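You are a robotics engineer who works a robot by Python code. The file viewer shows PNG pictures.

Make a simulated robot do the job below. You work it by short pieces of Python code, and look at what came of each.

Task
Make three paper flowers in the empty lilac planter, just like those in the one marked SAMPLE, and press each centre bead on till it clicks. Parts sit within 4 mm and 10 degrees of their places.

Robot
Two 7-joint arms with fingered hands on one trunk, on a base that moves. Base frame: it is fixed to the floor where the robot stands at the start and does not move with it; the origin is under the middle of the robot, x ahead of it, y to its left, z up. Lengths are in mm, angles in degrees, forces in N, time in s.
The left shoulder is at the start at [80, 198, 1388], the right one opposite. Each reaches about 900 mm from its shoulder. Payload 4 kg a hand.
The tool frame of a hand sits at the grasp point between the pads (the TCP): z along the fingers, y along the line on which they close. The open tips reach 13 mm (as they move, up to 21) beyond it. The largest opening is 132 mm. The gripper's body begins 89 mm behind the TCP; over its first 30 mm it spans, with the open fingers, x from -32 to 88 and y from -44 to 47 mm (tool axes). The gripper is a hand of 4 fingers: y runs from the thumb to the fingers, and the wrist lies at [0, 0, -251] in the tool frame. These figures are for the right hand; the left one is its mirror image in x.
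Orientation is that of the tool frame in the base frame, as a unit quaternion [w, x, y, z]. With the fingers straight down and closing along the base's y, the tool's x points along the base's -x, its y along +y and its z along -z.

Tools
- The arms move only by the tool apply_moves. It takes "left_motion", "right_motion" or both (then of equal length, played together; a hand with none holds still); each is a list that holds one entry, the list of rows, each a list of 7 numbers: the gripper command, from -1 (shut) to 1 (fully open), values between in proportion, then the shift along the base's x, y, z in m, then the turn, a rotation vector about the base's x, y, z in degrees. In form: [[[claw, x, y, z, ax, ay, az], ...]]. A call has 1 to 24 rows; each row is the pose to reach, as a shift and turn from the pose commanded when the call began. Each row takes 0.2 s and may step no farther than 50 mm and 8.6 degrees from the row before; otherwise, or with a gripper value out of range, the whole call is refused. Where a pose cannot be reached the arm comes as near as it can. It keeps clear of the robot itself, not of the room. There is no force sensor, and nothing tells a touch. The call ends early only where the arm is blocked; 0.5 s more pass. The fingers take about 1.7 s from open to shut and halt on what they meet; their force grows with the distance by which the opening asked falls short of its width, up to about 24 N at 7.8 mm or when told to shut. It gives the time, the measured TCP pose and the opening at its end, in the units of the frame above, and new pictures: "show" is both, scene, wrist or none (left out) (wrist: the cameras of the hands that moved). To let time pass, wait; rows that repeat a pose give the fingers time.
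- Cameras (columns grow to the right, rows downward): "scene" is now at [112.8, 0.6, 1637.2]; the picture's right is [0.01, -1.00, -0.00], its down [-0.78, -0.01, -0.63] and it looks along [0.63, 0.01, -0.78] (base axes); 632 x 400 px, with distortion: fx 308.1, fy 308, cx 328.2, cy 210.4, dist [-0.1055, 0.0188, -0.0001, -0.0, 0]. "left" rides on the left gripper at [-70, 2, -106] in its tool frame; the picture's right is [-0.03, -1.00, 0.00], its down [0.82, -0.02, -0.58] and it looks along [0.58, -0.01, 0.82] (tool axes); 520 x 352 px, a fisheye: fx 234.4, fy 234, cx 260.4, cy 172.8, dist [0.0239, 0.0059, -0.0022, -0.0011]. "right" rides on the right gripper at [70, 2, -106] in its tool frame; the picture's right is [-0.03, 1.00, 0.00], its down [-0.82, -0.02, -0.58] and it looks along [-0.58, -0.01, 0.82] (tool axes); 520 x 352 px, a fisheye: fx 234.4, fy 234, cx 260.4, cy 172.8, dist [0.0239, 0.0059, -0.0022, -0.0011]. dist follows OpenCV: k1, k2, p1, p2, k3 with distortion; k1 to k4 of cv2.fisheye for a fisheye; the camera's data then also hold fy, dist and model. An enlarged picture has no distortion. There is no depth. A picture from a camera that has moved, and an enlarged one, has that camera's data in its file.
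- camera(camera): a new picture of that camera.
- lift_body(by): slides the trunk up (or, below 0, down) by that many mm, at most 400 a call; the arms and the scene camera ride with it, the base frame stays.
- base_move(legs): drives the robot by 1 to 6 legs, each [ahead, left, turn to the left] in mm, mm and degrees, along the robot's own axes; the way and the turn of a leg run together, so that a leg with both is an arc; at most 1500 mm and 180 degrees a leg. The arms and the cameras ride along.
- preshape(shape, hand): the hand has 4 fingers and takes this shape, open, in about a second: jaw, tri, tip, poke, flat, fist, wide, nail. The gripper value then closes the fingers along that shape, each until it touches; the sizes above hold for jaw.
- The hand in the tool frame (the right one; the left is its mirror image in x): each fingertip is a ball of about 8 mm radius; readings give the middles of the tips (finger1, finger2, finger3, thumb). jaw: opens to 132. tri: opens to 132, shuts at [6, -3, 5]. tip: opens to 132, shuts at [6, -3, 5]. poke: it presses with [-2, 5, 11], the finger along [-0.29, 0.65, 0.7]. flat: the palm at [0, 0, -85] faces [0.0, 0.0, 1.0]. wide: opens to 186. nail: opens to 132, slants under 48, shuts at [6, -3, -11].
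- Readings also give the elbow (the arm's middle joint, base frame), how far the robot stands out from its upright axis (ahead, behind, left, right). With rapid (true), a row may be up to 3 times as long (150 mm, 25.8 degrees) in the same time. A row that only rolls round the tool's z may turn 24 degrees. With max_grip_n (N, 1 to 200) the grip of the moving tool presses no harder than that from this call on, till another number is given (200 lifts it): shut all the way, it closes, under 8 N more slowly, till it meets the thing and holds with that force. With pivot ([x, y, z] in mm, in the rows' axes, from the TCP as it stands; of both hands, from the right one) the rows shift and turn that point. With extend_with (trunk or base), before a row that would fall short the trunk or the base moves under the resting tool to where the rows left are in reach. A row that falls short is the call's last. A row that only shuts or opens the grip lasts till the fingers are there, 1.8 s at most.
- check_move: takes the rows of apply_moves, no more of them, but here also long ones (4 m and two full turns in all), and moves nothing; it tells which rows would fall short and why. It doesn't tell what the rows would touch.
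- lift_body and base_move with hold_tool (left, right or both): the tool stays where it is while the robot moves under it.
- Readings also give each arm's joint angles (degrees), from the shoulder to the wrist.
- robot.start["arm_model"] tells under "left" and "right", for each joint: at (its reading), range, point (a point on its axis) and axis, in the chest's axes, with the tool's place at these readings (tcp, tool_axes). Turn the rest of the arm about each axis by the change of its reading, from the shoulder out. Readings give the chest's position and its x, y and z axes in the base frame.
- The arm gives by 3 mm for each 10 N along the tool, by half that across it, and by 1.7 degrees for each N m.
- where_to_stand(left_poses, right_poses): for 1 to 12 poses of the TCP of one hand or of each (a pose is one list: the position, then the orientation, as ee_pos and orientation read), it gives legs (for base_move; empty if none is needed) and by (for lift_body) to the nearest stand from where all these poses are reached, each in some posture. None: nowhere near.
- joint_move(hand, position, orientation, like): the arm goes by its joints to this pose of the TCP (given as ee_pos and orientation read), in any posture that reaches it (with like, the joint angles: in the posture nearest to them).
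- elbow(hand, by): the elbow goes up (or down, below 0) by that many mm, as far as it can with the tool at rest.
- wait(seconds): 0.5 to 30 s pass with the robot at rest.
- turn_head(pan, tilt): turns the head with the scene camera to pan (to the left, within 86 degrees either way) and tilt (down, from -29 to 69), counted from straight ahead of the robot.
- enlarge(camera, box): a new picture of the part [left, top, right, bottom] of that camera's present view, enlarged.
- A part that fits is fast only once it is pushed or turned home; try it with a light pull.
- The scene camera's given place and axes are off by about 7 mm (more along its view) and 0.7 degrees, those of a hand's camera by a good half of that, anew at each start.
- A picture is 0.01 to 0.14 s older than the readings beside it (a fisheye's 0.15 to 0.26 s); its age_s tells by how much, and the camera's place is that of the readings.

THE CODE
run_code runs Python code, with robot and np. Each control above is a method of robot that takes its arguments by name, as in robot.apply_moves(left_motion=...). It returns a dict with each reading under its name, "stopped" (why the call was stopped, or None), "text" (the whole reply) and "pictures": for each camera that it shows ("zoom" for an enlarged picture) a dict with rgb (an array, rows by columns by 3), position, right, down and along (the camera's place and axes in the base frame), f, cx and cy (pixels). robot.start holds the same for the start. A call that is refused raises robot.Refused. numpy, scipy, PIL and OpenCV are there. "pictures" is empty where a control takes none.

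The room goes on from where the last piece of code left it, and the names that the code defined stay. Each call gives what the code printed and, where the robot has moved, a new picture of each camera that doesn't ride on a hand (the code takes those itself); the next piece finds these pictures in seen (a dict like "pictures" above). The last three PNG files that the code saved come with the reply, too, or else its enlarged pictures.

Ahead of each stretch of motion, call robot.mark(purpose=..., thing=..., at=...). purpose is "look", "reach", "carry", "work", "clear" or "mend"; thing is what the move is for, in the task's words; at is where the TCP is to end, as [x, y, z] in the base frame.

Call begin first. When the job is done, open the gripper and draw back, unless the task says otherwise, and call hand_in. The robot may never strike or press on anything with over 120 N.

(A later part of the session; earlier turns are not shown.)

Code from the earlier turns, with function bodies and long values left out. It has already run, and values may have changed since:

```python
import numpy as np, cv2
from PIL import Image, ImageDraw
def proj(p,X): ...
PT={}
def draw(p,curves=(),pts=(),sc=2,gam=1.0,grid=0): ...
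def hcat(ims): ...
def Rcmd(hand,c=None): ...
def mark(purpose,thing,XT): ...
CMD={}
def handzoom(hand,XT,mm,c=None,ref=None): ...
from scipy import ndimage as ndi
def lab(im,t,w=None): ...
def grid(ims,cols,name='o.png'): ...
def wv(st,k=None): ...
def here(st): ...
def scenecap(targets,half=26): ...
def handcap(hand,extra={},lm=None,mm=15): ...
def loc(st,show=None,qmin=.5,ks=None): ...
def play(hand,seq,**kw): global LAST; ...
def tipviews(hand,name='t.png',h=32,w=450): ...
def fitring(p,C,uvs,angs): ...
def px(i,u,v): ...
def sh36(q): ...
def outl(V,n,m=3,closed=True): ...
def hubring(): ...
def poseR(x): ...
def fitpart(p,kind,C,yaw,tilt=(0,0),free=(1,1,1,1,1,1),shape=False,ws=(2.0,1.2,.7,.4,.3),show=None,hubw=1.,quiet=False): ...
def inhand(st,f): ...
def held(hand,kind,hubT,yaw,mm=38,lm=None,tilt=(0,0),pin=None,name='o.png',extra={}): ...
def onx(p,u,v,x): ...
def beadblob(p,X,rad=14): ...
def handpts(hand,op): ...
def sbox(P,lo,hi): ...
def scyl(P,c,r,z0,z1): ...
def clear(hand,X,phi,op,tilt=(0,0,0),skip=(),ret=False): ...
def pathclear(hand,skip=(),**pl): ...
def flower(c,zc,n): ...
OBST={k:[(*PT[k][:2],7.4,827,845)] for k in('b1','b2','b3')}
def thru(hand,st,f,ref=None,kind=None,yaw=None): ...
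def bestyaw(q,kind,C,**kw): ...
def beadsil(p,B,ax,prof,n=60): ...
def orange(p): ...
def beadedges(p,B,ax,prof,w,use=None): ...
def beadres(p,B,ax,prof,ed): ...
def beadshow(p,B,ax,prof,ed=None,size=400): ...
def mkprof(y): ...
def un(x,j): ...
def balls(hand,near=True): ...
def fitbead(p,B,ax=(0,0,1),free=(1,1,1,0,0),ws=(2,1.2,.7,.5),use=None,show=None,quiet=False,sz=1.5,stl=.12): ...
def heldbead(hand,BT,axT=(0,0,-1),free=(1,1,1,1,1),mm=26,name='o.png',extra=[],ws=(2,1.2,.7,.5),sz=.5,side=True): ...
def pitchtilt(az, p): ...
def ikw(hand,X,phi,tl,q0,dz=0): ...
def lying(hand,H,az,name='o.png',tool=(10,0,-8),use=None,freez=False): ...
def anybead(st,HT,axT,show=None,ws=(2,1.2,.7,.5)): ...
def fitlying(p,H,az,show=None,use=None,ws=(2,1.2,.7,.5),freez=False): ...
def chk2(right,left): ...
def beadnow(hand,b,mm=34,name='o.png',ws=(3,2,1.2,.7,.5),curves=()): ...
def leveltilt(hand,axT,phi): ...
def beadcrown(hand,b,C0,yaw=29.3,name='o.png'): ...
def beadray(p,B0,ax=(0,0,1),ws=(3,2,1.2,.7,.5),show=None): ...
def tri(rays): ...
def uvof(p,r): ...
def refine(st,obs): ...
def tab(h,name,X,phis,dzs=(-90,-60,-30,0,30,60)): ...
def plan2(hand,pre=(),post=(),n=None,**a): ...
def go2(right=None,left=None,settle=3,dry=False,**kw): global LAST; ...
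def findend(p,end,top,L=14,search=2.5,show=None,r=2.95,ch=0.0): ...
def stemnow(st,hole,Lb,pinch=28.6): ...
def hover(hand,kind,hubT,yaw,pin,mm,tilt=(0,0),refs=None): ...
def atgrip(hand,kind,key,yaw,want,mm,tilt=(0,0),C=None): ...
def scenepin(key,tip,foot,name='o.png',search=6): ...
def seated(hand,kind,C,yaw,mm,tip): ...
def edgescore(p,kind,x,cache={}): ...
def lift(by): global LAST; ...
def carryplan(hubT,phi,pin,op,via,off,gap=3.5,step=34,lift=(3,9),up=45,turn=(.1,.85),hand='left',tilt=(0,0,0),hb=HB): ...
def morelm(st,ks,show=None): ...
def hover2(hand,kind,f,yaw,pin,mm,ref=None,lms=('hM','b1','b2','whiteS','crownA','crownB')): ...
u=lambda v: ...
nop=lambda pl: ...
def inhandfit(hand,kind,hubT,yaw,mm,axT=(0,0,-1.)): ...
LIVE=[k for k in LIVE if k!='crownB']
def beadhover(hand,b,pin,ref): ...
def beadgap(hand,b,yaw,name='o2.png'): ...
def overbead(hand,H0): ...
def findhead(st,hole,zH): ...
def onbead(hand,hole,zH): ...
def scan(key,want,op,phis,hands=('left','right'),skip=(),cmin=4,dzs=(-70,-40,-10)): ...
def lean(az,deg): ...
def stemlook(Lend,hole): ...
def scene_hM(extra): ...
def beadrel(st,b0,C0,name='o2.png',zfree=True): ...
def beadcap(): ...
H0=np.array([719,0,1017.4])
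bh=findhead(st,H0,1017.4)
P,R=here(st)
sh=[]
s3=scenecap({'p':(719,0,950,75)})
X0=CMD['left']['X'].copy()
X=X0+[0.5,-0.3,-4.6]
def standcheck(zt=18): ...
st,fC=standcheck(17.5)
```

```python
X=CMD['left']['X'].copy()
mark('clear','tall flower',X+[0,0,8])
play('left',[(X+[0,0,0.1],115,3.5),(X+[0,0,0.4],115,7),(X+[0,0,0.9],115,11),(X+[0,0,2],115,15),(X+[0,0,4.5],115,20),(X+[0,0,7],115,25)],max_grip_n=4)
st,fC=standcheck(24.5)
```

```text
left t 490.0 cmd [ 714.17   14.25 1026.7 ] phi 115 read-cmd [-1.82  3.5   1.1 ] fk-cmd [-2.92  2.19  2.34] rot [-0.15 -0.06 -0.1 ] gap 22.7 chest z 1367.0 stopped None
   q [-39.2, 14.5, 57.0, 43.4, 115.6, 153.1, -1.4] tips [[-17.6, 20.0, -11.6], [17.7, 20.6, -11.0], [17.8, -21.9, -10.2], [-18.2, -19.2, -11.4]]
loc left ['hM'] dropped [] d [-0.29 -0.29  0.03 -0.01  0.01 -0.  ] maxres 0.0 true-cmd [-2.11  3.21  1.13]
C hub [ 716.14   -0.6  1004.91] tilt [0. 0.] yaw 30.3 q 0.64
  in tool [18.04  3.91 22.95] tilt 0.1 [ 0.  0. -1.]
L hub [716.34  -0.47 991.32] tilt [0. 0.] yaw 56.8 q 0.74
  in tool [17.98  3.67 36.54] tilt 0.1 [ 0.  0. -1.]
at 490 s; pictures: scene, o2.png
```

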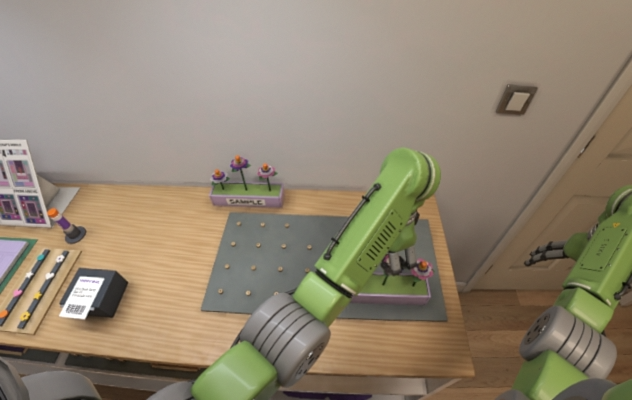

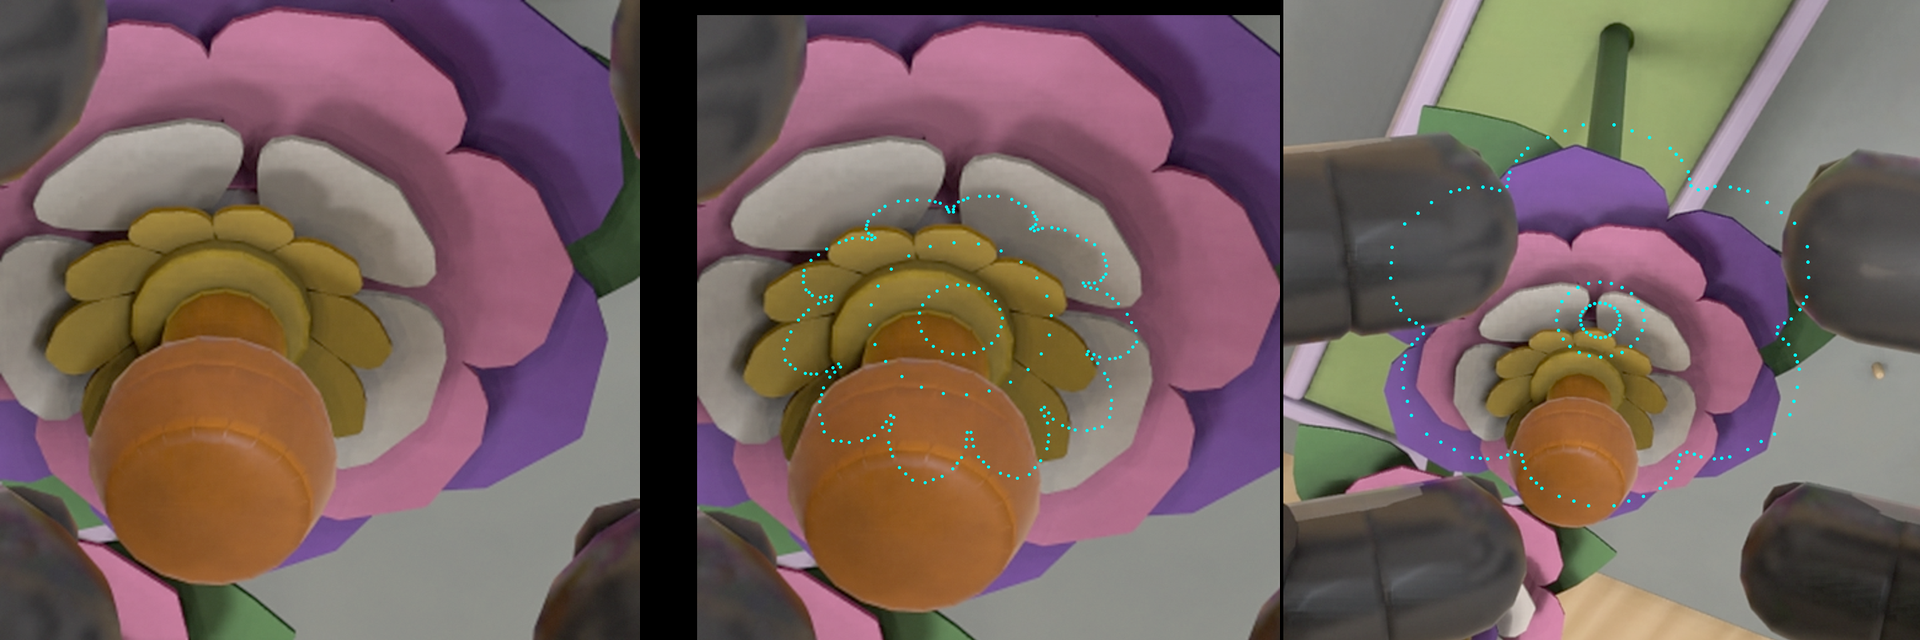

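```python
P,R=here(st); sh=[]
st['z']['cr']=handzoom('left',np.array([714.5,-3.5,1008]),22)
fC=fitpart(wv(st,'cr'),'C',P+R@np.array([20.3,6.3,23.7]),29.8,tilt=(1.5,-1.8),free=(1,1,1,0,0,1),hubw=.5,show=sh,ws=(2,1.2,.7,.4,.3)); hC=inhand(st,fC)
fM=fitpart(wv(st,'big'),'M',fC['C']-[-.3,-.2,9],33.4,tilt=(1.5,-1.8),free=(1,1,1,0,0,1),hubw=0,show=sh,ws=(1.2,.7,.4,.3)); inhand(st,fM)
st['z']['bead']=st['z']['cr']; bh=anybead(st,hC+[0.2,0.5,-13.1],R.T@np.array([-.03,-.025,1]),sh,ws=(1.2,.8,.6,.5)); print('head world',(P+R@bh['H']).round(2))
hcat([i.resize((600,600)) for i in sh]).save('o2.png')
```

```text
C hub [ 714.85   -3.49 1005.11] tilt [ 1.5 -1.8] yaw 29.5 q 0.69
  in tool [20.12  6.29 22.76] tilt 2.4 [ 0.01  0.04 -1.  ]
M hub [715.9   -2.9  996.93] tilt [ 1.5 -1.8] yaw 33.1 q 0.76
  in tool [20.02  5.09 30.94] tilt 2.4 [ 0.01  0.04 -1.  ]
  tool: head [20.77  6.45  9.62] bottom [20.7   5.99 21.61] axis [ 0.01  0.04 -1.  ] n 30 rms 0.01
head world [ 714.98   -4.12 1018.25]
at 490 s; pictures: o2.png
```

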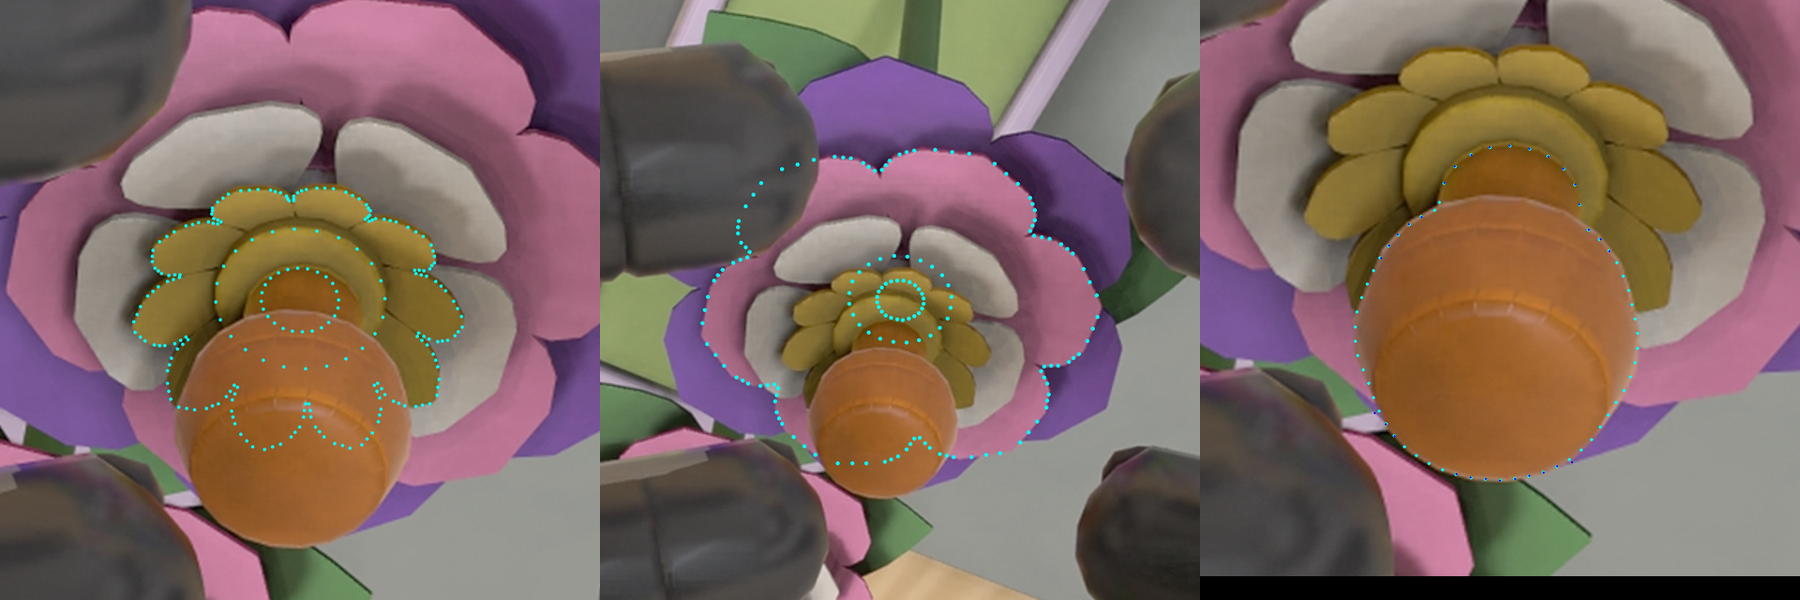

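```python
X0=CMD['left']['X'].copy(); s1=Rcmd('left')@np.array([2.7,6.3,0]); s=np.array([4.0,4.3,0]); Xt=X0+s1; Xt[2]=1017.9
mark('mend','tall flower',Xt+s)
play('left',[(X0+s1*.5,115,12),(X0+s1,115,0),(X0+s1+[0,0,-2],115,0),(X0+s1+[0,0,-4.8],115,0),(Xt+[0,0,1.4],115,0),(Xt,115,0),(Xt+s*.25,115,0),(Xt+s*.65,115,0),(Xt+s,115,0),(Xt+s,115,0)],max_grip_n=6)
st,fC=standcheck(17)
```

```text
left t 492.4 cmd [ 713.6    13.44 1017.9 ] phi 115 read-cmd [-0.27  2.41  3.6 ] fk-cmd [-2.46  1.27  3.82] rot [-0.2  -0.16 -0.1 ] gap 0.0 chest z 1367.0 stopped None
   q [-39.3, 14.3, 56.3, 43.4, 118.0, 150.4, 1.0] tips [[-17.2, 4.0, -10.4], [17.9, 5.4, -10.9], [17.9, -4.4, -11.4], [-17.9, -6.9, -11.4]]
loc left ['hM'] dropped [] d [-1.76 -0.97  0.03 -0.02  0.03 -0.  ] maxres 0.01 true-cmd [-2.04  1.44  3.63]
C hub [ 717.4    -0.36 1004.49] tilt [0. 0.] yaw 29.2 q 0.75
  in tool [16.23  1.13 17.1 ] tilt 0.2 [ 0. -0. -1.]
L hub [717.82  -1.14 991.32] tilt [0. 0.] yaw 56.1 q 0.77
  in tool [17.07  1.08 30.27] tilt 0.2 [ 0. -0. -1.]
at 492 s; pictures: scene, o2.png
```

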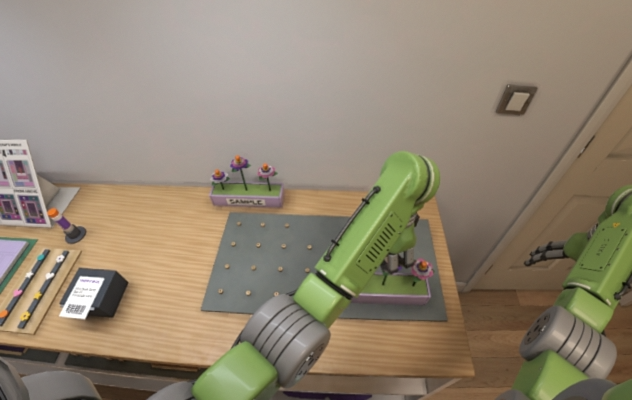

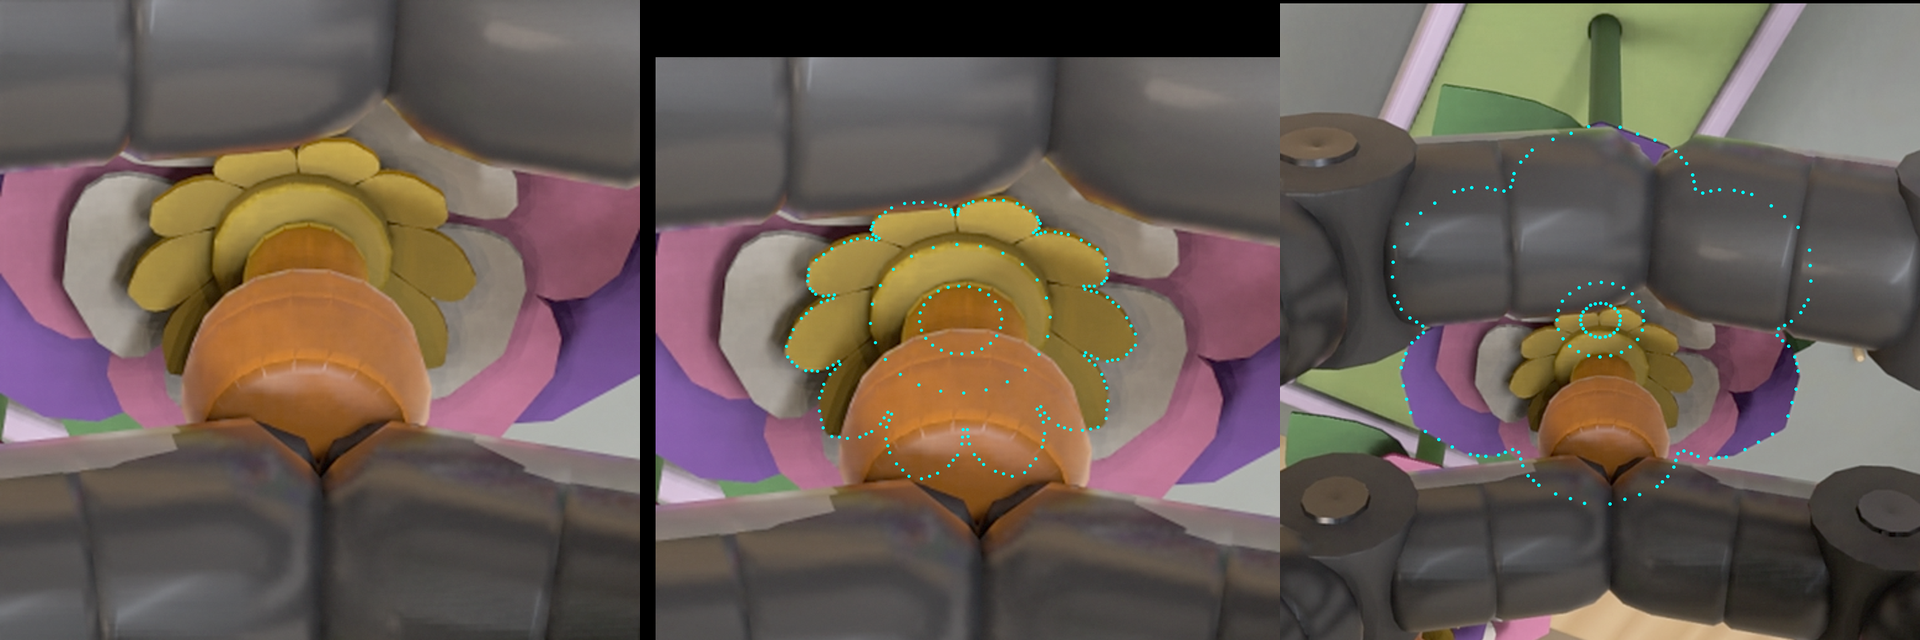

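```python
X=CMD['left']['X']+[1.3,0.8,0]
play('left',[(X+[0,0,d],115,0) for d in(0,0.5,1.1,1.7,2.4,3.4,5,8)])
st,fC=standcheck(22.5)
```

```text
left t 494.3 cmd [ 714.9    14.24 1025.9 ] phi 115 read-cmd [-0.95  2.31  0.6 ] fk-cmd [-1.89  1.15  2.71] rot [-0.15 -0.06 -0.1 ] gap 0.0 chest z 1367.0 stopped None
   q [-39.2, 14.6, 57.6, 42.2, 117.0, 151.4, 0.0] tips [[-17.2, 4.0, -10.4], [17.6, 5.8, -10.2], [18.4, -5.1, -10.5], [-17.9, -6.9, -11.4]]
loc left ['hM'] dropped [] d [-0.26  0.03 -0.03  0.    0.01 -0.  ] maxres 0.0 true-cmd [-1.2   2.34  0.57]
C hub [ 719.31   -1.9  1004.25] tilt [0. 0.] yaw 29.2 q 0.69
  in tool [19.08  2.7  22.26] tilt 0.1 [ 0.  0. -1.]
L hub [719.2  -2.  991.7] tilt [0. 0.] yaw 56.6 q 0.75
  in tool [19.1   2.83 34.81] tilt 0.1 [ 0.  0. -1.]
at 494 s; pictures: scene, o2.png
```

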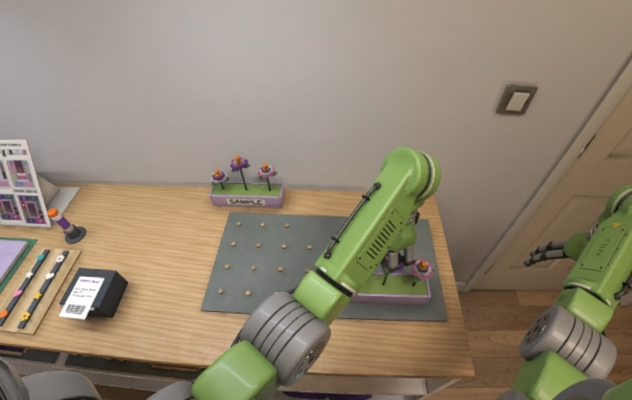

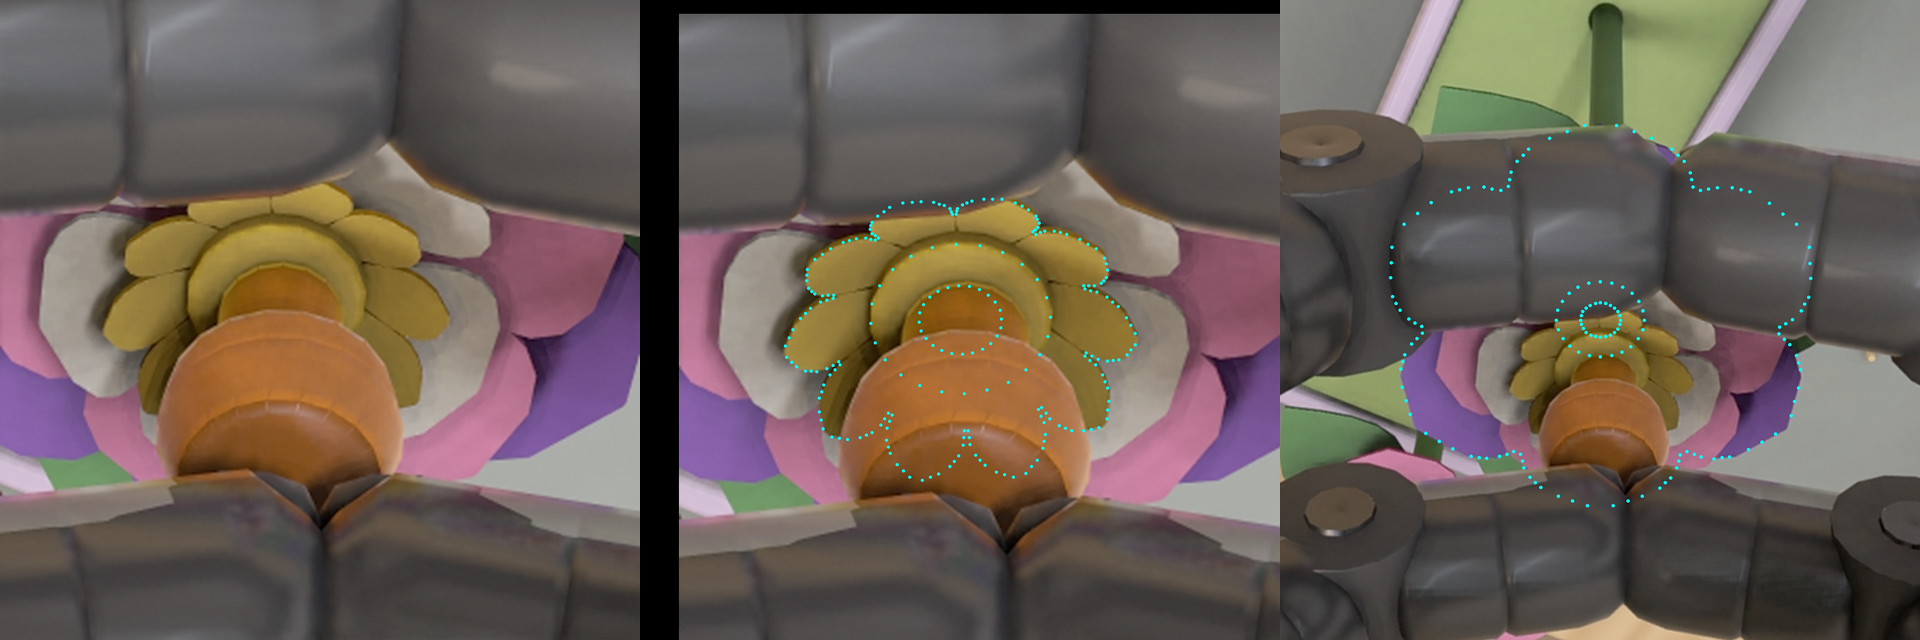

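```python
LAST=robot.wait(seconds=2)
st,fC=standcheck(22.5)
```

```text
loc left ['hM'] dropped [] d [-0.1  -0.53  0.08 -0.01  0.   -0.  ] maxres 0.0 true-cmd [-1.14  1.75  0.48]
C hub [ 719.34   -3.85 1002.96] tilt [0. 0.] yaw 29.2 q 0.69
  in tool [20.3   3.29 23.46] tilt 0.1 [ 0.  0. -1.]
L hub [719.43  -4.28 989.67] tilt [0. 0.] yaw 56.7 q 0.78
  in tool [20.69  3.38 36.76] tilt 0.1 [ 0.  0. -1.]
at 496 s; pictures: scene, o2.png
```

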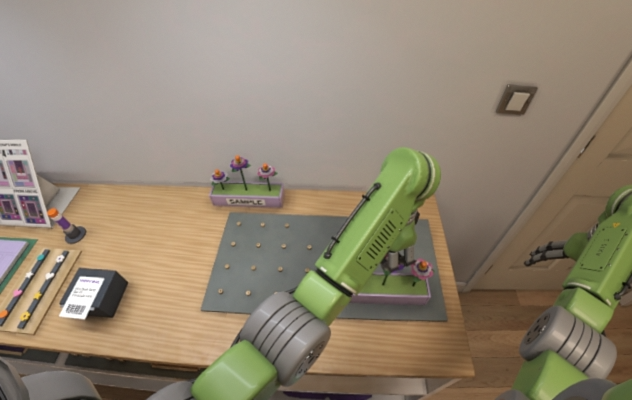

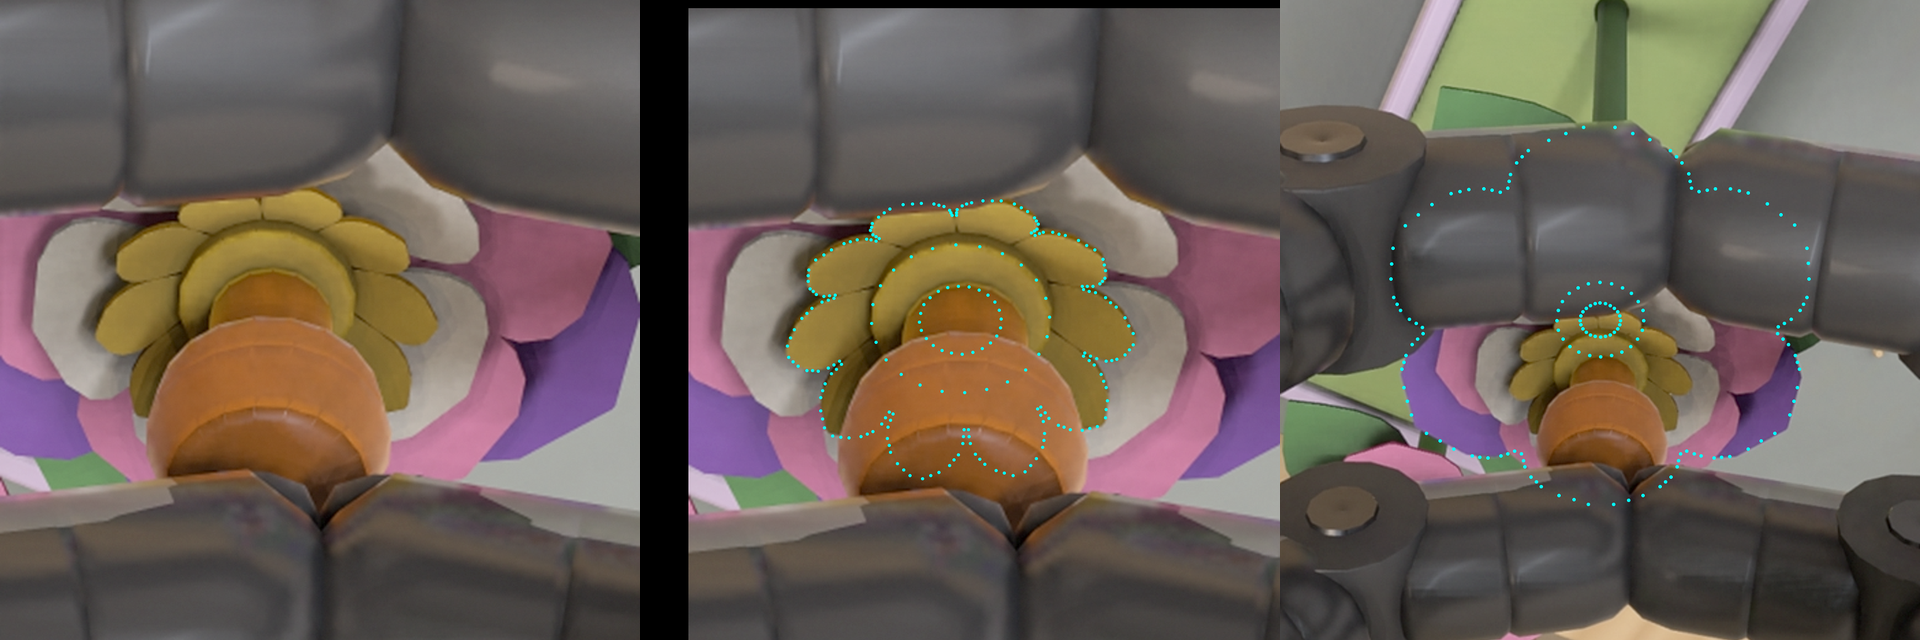

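```python
def stemline(p,foot,top,z0,z1,r=3.15,w=2.5):
    """lateral offsets (mm, along the view-normal n) of the stem's two edges at several heights"""
    foot=np.array(foot,float); top=np.array(top,float); out=[]
    f_=ndi.gaussian_filter(p['rgb'].astype(np.float32),(1,1,0))
    for z in np.linspace(z0,z1,25):
        C=foot+(top-foot)*(z-foot[2])/(top[2]-foot[2]); v=C-p['position']; n=np.cross(v,[0,0,1.]); n/=np.linalg.norm(n)
        e=[]
        for sg in(-1,1):
            s=sg*r+np.linspace(-w,w,101); uv=proj(p,C[None]+s[:,None]*n[None])
            g=np.linalg.norm(np.gradient(np.stack([ndi.map_coordinates(f_[...,k],[uv[:,1],uv[:,0]],order=1,mode='nearest') for k in range(3)],-1),axis=0),axis=1); e.append(s[g.argmax()])
        out.append((z,(C+n*np.mean(e))@n-np.r_[foot[:2],z]@n,e[1]-e[0]))
    out=np.array(out); ok=np.abs(out[:,2]-np.median(out[:,2]))<.35; k=np.polyfit(out[ok,0]-877,out[ok,1],1)
    print('n',n[:2].round(2),'width',np.median(out[:,2]).round(2),'at soil',k[1].round(2),'slope deg',np.degrees(k[0]).round(2),'-> at 1005:',(k[1]+k[0]*128).round(2),ok.sum()); return n,k
s3=scenecap({'s':(719,-1,915,32),'hM':PT['hM'],'bM':(718.75,-80.4,985,16)},22); s3=loc(s3,ks=['hM'])
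n1,k1=stemline(wv(s3,'s'),PT['hM'],(719,-3,1004),885,935)
st['z']['s']=handzoom('left',np.array([719,-1,915]),30)
n2,k2=stemline(wv(st,'s'),PT['hM'],(719,-3,1004),886,930)
A=np.array([n1[:2],n2[:2]]); print('axis at z=1005 rel. hole',np.linalg.solve(A,[k1[1]+k1[0]*128,k2[1]+k2[0]*128]).round(2))
fC=fitpart(wv(st,'cr'),'C',(718.9,-3.1,1004.3),29.2,tilt=(1.3,0),free=(1,1,0,0,0,1),hubw=.5,ws=(1,.7,.5,.4,.3))
hcat([draw(wv(s3,'s'),sc=1,gam=.7),draw(wv(st,'s'),sc=1,gam=.7)]).save('o.png')
```

```text
loc scene ['hM'] dropped [] d [ 0.09  0.13  0.    0.01 -0.    0.01] maxres 0.0
n [-0.36 -0.93] width 5.85 at soil 0.2 slope deg 1.3 -> at 1005: 3.1 22
n [-0.89 -0.45] width 5.9 at soil -0.07 slope deg 0.59 -> at 1005: 1.25 24
axis at z=1005 rel. hole [ 0.34 -3.45]
C hub [ 718.98   -2.99 1004.3 ] tilt [1.3 0. ] yaw 29.5 q 0.72
at 496 s; pictures: o.png
```

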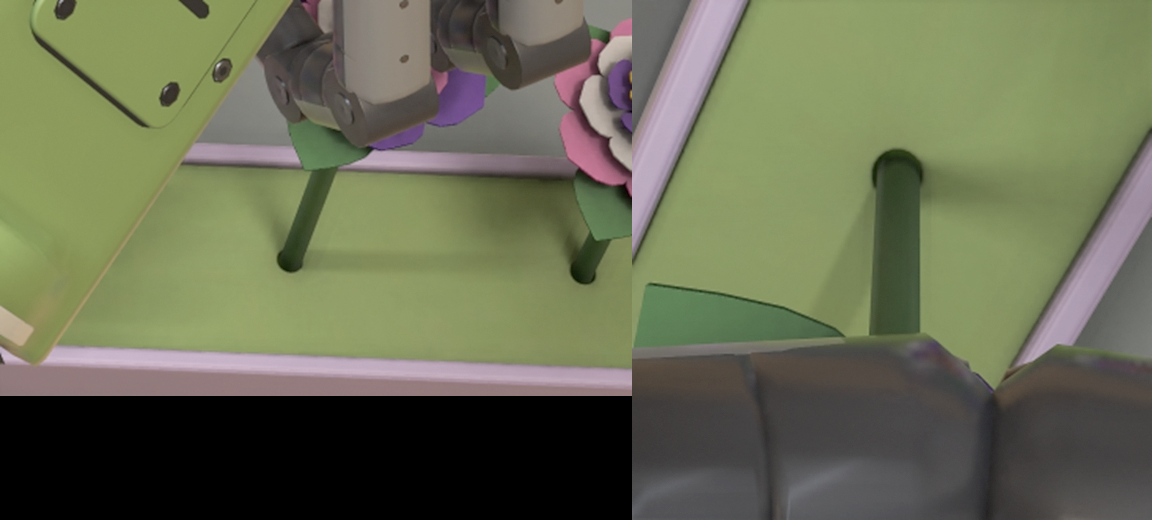

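```python
def leannow():
    s3=scenecap({'s':(719,-1,915,32),'hM':PT['hM']},22); s3=loc(s3,ks=['hM'])
    n1,k1=stemline(wv(s3,'s'),PT['hM'],(719,-3,1004),885,935)
    st=handcap('left',{'cr':(19,2,18.5,20)},lm=LIVE); st['z']['s']=handzoom('left',np.array([719,-1,915]),30)
    n2,k2=stemline(wv(st,'s'),PT['hM'],(719,-3,1004),886,930)
    v=np.linalg.solve(np.array([n1[:2],n2[:2]]),[k1[1]+k1[0]*128,k2[1]+k2[0]*128]); print('axis at z=1005 rel. hole',v.round(2)); sh=[]
    fC=fitpart(wv(st,'cr'),'C',(719.1+v[0]-.3,v[1]+.4,1004.3),29.2,tilt=(1.3,0),free=(1,1,0,0,0,1),hubw=.5,ws=(1.5,1,.7,.5,.4,.3),show=sh); inhand(st,fC); sh[0].save('o2.png'); return st
LAST=robot.wait(seconds=6)
st=leannow()
```

```text
loc scene ['hM'] dropped [] d [ 0.1   0.13  0.01  0.01 -0.01  0.01] maxres 0.0
n [-0.36 -0.93] width 5.85 at soil 0.21 slope deg 1.32 -> at 1005: 3.15 22
loc left ['hM'] dropped [] d [-0.11 -0.53  0.08 -0.01  0.   -0.  ] maxres 0.0 true-cmd [-1.15  1.76  0.48]
n [-0.89 -0.45] width 5.9 at soil -0.09 slope deg 0.62 -> at 1005: 1.29 24
axis at z=1005 rel. hole [ 0.31 -3.49]
C hub [ 718.95   -2.98 1004.3 ] tilt [1.3 0. ] yaw 29.5 q 0.73
  in tool [19.35  3.28 22.13] tilt 1.4 [ 0.02  0.01 -1.  ]
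at 502 s; pictures: scene, o2.png
```

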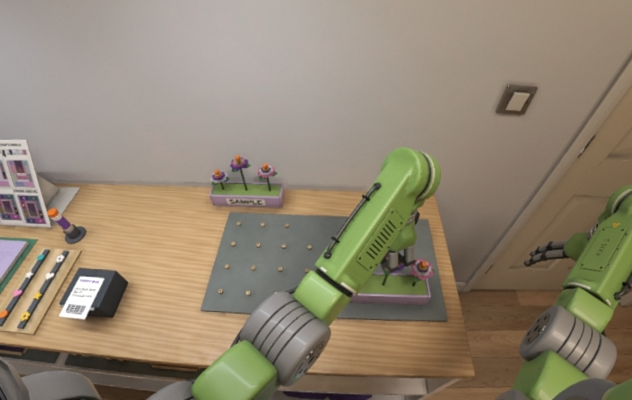

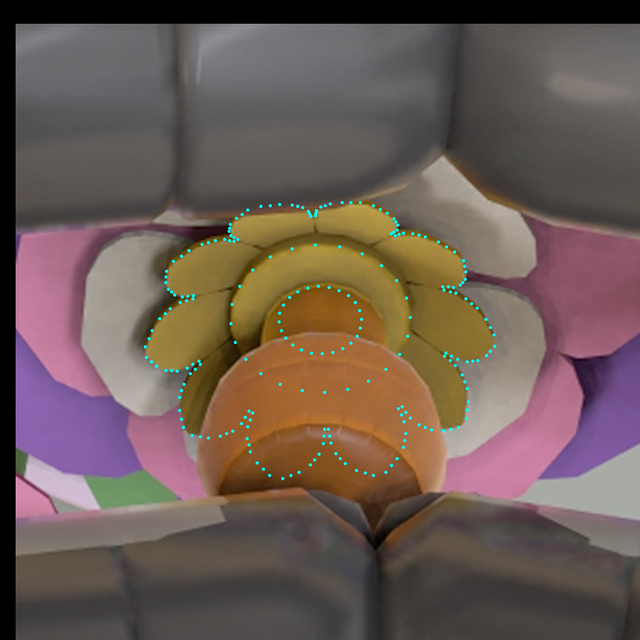

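```python
OBST['flT']=flower((719,-3),982,6)
X0=CMD['left']['X'].copy()
plL=dict(pre=[(X0+[0,0,6],0)],wps=[X0+[0,4,30],(705,150,1060),(670,400,1030)],phi=115,op=132,step=42,rad=35,opspan=(.2,.95))
c_save=dict(CMD['left']); CMD['left']=dict(c_save,X=X0+[0,0,6]); pathclear('left',**nop(plL)); CMD['left']=c_save
go2(left=plL,dry=True)
mark('clear','tall flower',(670,400,1030))
go2(left=plL,settle=1,max_grip_n=200)
s4=scene_hM({'S':(719.6,80,935,40),'T':(719,-3,995,40),'M':(718.7,-80.4,965,40),'all':(760,0,930,130),'bT':(719,-3.3,1015,16)})
o,d,n=beadray(wv(s4,'bT'),(719,-3.2,1005.4)); print('bT',(o+d*(1017.4-o[2])/d[2]).round(2),n)
draw(wv(s4,'all'),sc=2,gam=.8).save('o.png')
```

```text
12 rows; [(19.2, 'flT', 'finger', [715.0, 15.0, 1037.0]), (81.2, 'flM', 'finger', [715.0, 15.0, 1037.0]), (86.9, 'flS', 'finger', [715.0, 15.0, 1037.0]), (158.3, 'planter', 'finger', [715.0, 15.0, 1037.0])]
13 rows left hand would fall short: row 9, 10 (row 9: joint 3, 6 at its end (1 is at the shoulder); short by 20.0 mm and 0.0 degrees; another posture of the arm reaches the last pose; with extend_with the robot looks for a place from which the rows are in reach)
left 
left t 505.7 cmd [ 670.  400. 1030.] phi 115 read-cmd [0.03 1.91 1.3 ] fk-cmd [-0.58  1.47  1.55] rot [-0.15 -0.06 -0.1 ] gap 100.0 chest z 1362.4 stopped None
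   q [10.4, -33.4, 95.9, 54.5, 110.0, 159.6, -56.7] tips [[-18.1, 55.6, 5.7], [18.0, 56.0, 5.0], [18.2, -56.3, 5.9], [-18.5, -57.4, 6.8]]
loc scene ['hM'] dropped [] d [ 0.1   0.12  0.01  0.01 -0.01  0.01] maxres 0.0
bS [719.55  80.29 957.4 ] 30
bM [718.72 -80.22 987.4 ] 34
bT [ 719.47   -3.7  1017.4 ] 24
at 506 s; pictures: scene, o.png
```

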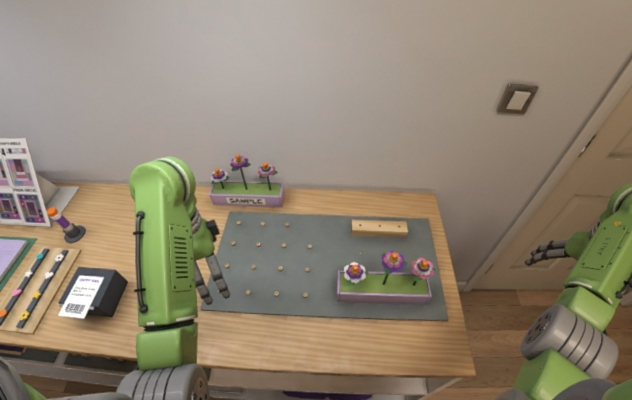

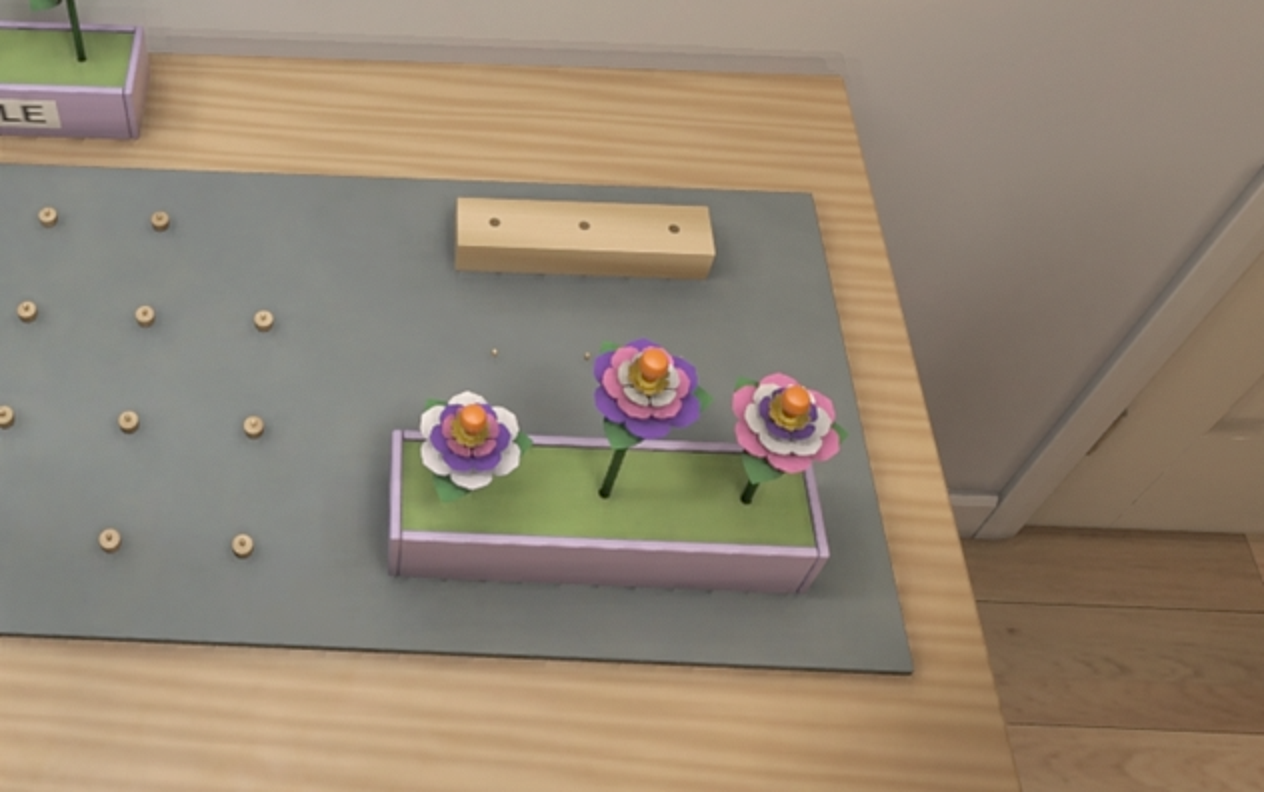

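```python
s5=scenecap({'S':(719.6,80,935,26),'T':(719,-3,995,26),'M':(718.7,-80.4,965,26),'S1':(1038.4,506.8,935,26),'S2':(1038.8,427.8,995,26),'S3':(1038.7,348.1,965,26),'hM':PT['hM']},22); s5=loc(s5,ks=['hM'])
ims=[]
for k in['S1','S2','S3','S','T','M']:
    im=draw(wv(s5,k),sc=1,gam=.8); ims.append(lab(im,k,632))
grid(ims,3,'o.png')
res={}
for k,hole,zc,top in(('S',PT['hL'],922,(719.55,80.3)),('T',PT['hM'],982,(719.3,-3.3)),('M',PT['hR'],952,(718.7,-80.3))):
    big=scenecap({'p':(*top,zc+10,40)}); big['d']=s5['d']
    for kind,dz,yaw,per in(('F',4.3,29.5,120),('L',8.7,59.5,60),('M',13.2,29.5,60),('S',17.7,71.4,72),('C',22.3,29.5,36)):
        best=None
        for dy in(-3,0,3):
            f_=fitpart(wv(big,'p'),kind,(top[0],top[1]+(0.4 if k=='T' else 0),zc+dz),yaw+dy,tilt=(1.3 if k=='T' else 0,0),free=(1,1,0,0,0,1),hubw=0,quiet=True,ws=(1.5,1,.7,.4,.3))
            if best is None or f_['q']>best['q']: best=f_
        print(k,kind,'off hole axis',(best['C'][:2]-hole[:2]).round(1),round(float(np.linalg.norm(best['C'][:2]-hole[:2])),1),'yaw err',round((best['yaw']-yaw+per/2)%per-per/2,1),'q',round(best['q'],2))
print(robot.wait(seconds=0.5)['left_finger_gap'])
```

```text
loc scene ['hM'] dropped [] d [ 0.1   0.12  0.01  0.01 -0.01  0.01] maxres 0.0
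S F off hole axis [-0.2  0.2] 0.3 yaw err -3.0 q 0.8
S L off hole axis [-0.2  0.4] 0.5 yaw err 1.5 q 0.88
S M off hole axis [-0.9  0.6] 1.1 yaw err 3.8 q 0.96
S S off hole axis [0.2 0.5] 0.5 yaw err 2.8 q 0.89
S C off hole axis [-0.4  1. ] 1.1 yaw err 6.2 q 0.89
T F off hole axis [ 0.5 -3.6] 3.6 yaw err -0.4 q 0.83
T L off hole axis [ 0.3 -3.8] 3.8 yaw err -2.7 q 0.93
T M off hole axis [ 1.1 -3. ] 3.2 yaw err 3.4 q 0.97
T S off hole axis [ 0.2 -3.6] 3.6 yaw err -1.2 q 0.91
T C off hole axis [-0.1 -3. ] 3.0 yaw err -0.6 q 0.88
M F off hole axis [0.5 0.2] 0.5 yaw err -1.0 q 0.8
M L off hole axis [ 1.  -0.8] 1.3 yaw err -2.2 q 0.94
M M off hole axis [ 0.2 -0.7] 0.8 yaw err -1.2 q 0.91
M S off hole axis [ 0.7 -0.3] 0.8 yaw err -1.0 q 0.83
M C off hole axis [0.  0.2] 0.2 yaw err -0.5 q 0.88
132.1
at 507 s; pictures: scene, o.png
```

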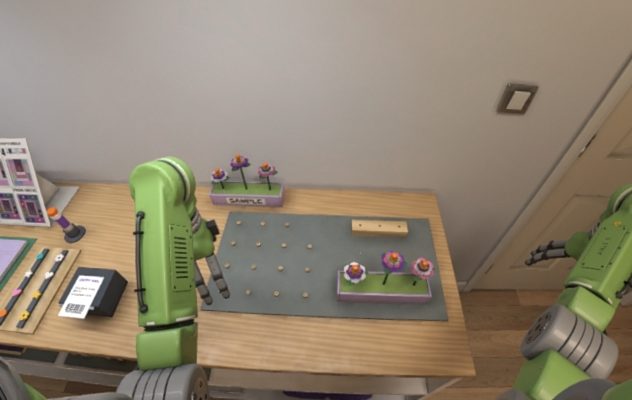

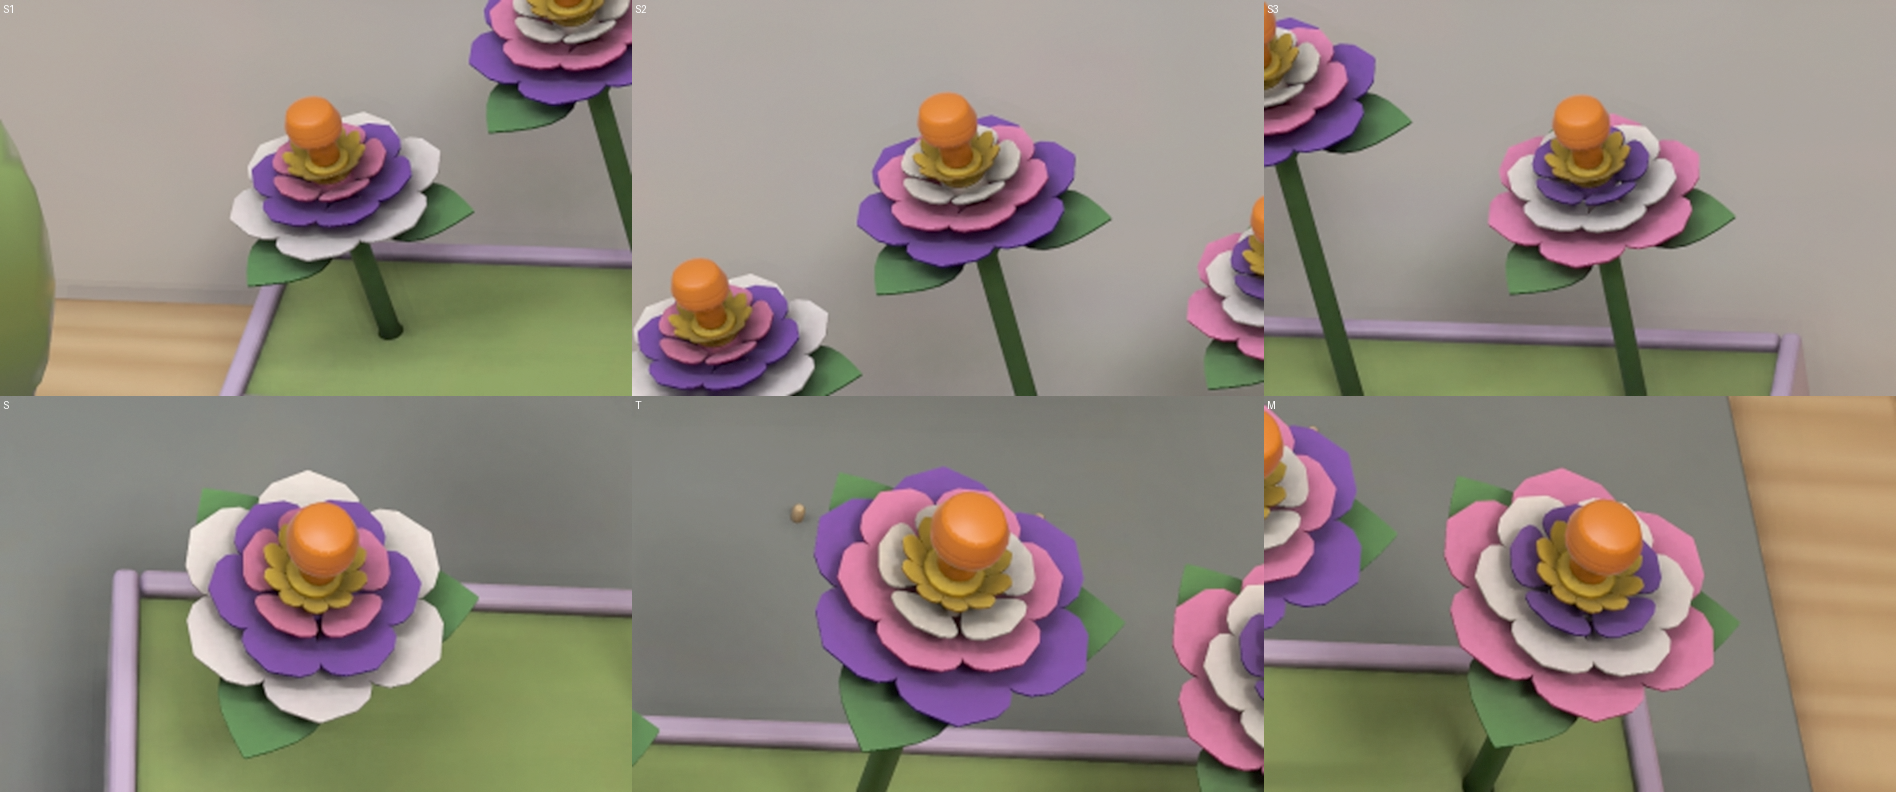

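```python
LAST=robot.wait(seconds=0.5)
Xh=np.array([712.6,11.4,1024.5])
plL=dict(wps=[(735,270,1035),(720,70,1046),Xh+[0,2,16],Xh+[0,0,4]],post=[(Xh+[0,0,1],0),(Xh,0)],phi=115,op=0,step=40,rad=40,opspan=(0,.6))
pathclear('left',**nop(plL)); go2(left=plL,dry=True)
```

```text
12 rows; [(10.7, 'flT', 'finger', [713.0, 11.0, 1028.0]), (73.1, 'flM', 'finger', [713.0, 11.0, 1028.0]), (81.1, 'flS', 'finger', [713.0, 11.0, 1028.0]), (149.8, 'planter', 'finger', [713.0, 11.0, 1028.0])]
14 rows every row is in reach
left
at 507 s; pictures: scene
```

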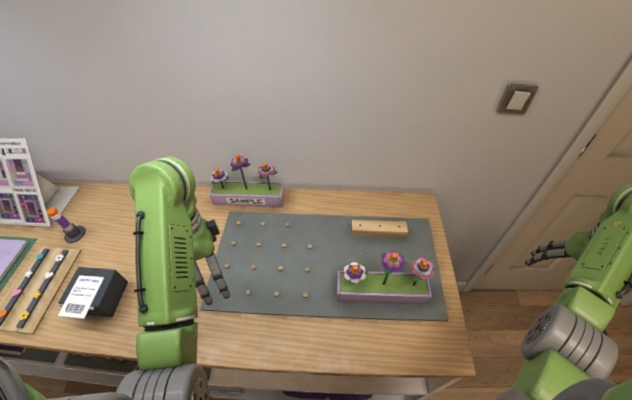

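```python
mark('mend','tall flower',Xh+[1.3,5.4,-6.4])
go2(left=plL,settle=3,max_grip_n=10)
st,fC=standcheck(21.5)
```

```text
left t 511.0 cmd [ 712.6   11.4 1024.5] phi 115 read-cmd [-2.53  2.76  2.  ] fk-cmd [-2.05  4.08  2.93] rot [-0.15 -0.06 -0.1 ] gap 61.3 chest z 1365.8 stopped None
   q [-39.5, 16.7, 50.5, 49.8, 110.3, 159.0, -6.3] tips [[-17.7, 4.0, -10.5], [17.7, 5.9, -9.3], [17.5, -7.2, -9.0], [-19.2, -69.0, 5.6]]
loc left ['hM'] dropped [] d [ 0.73 -0.12  0.09 -0.   -0.02  0.  ] maxres 0.0 true-cmd [-1.8   2.64  2.09]
C hub [ 719.     -3.31 1004.16] tilt [0. 0.] yaw 29.2 q 0.74
  in tool [19.15 -0.12 22.47] tilt 0.1 [ 0. -0. -1.]
L hub [719.33  -4.06 990.42] tilt [0. 0.] yaw 56.1 q 0.74
  in tool [19.93 -0.1  36.21] tilt 0.1 [ 0. -0. -1.]
at 512 s; pictures: scene, o2.png
```

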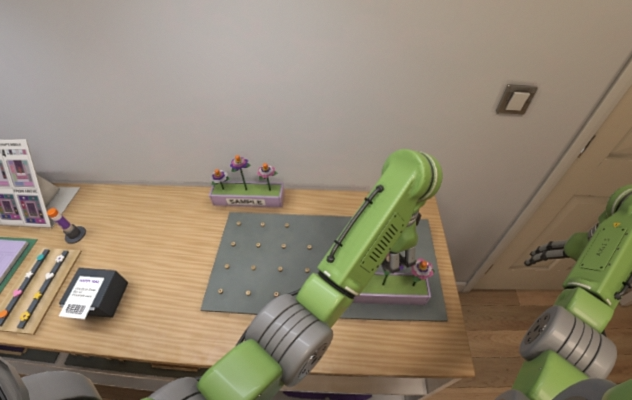

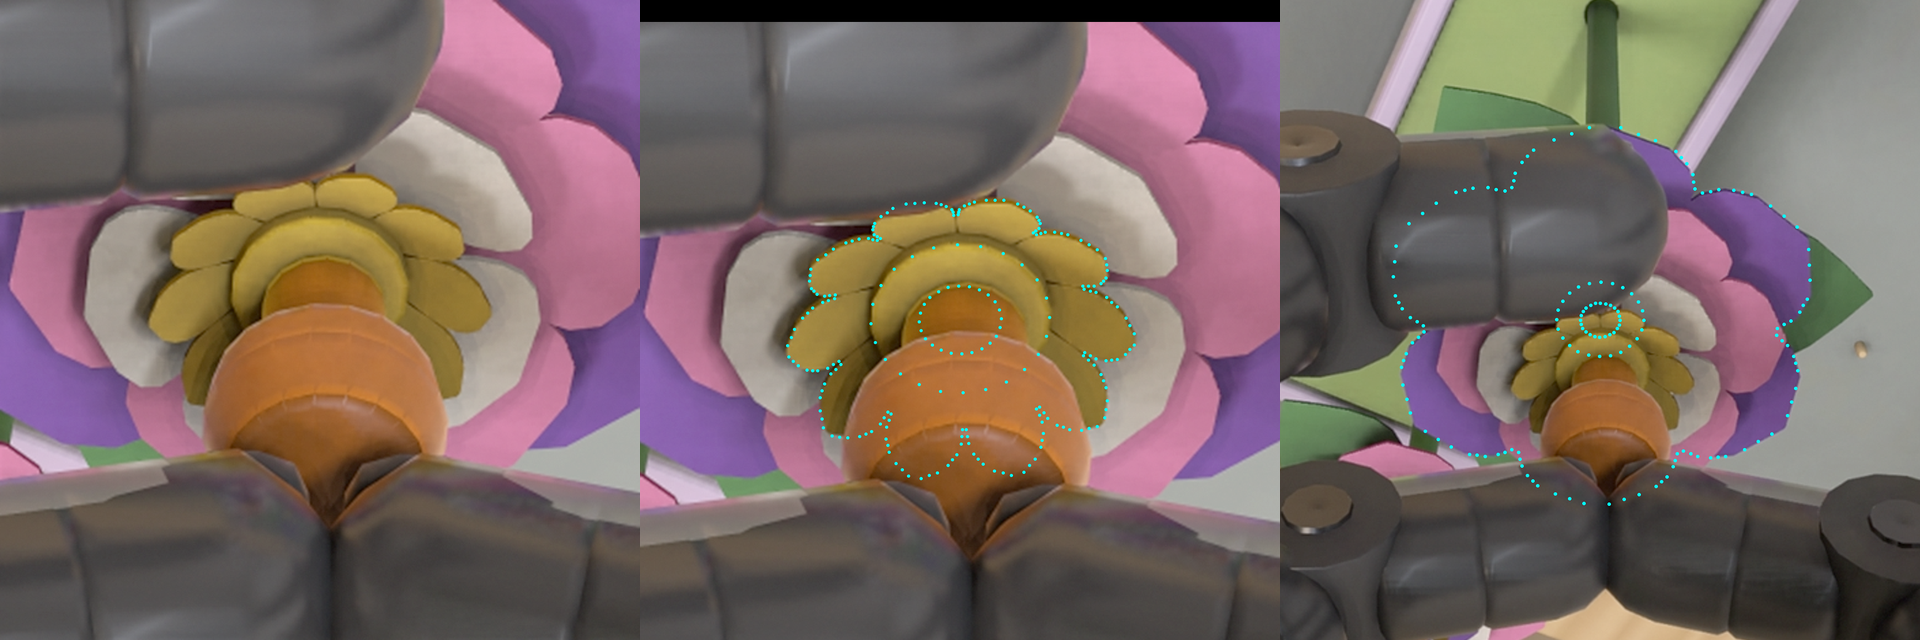

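```python
r=robot.camera(camera='left'); print(r['text'][:900])
Image.fromarray(r['pictures']['left']['rgb']).resize((1040,704),Image.LANCZOS).save('o.png')
```

```text
taken
at 514 s; pictures: o.png
```

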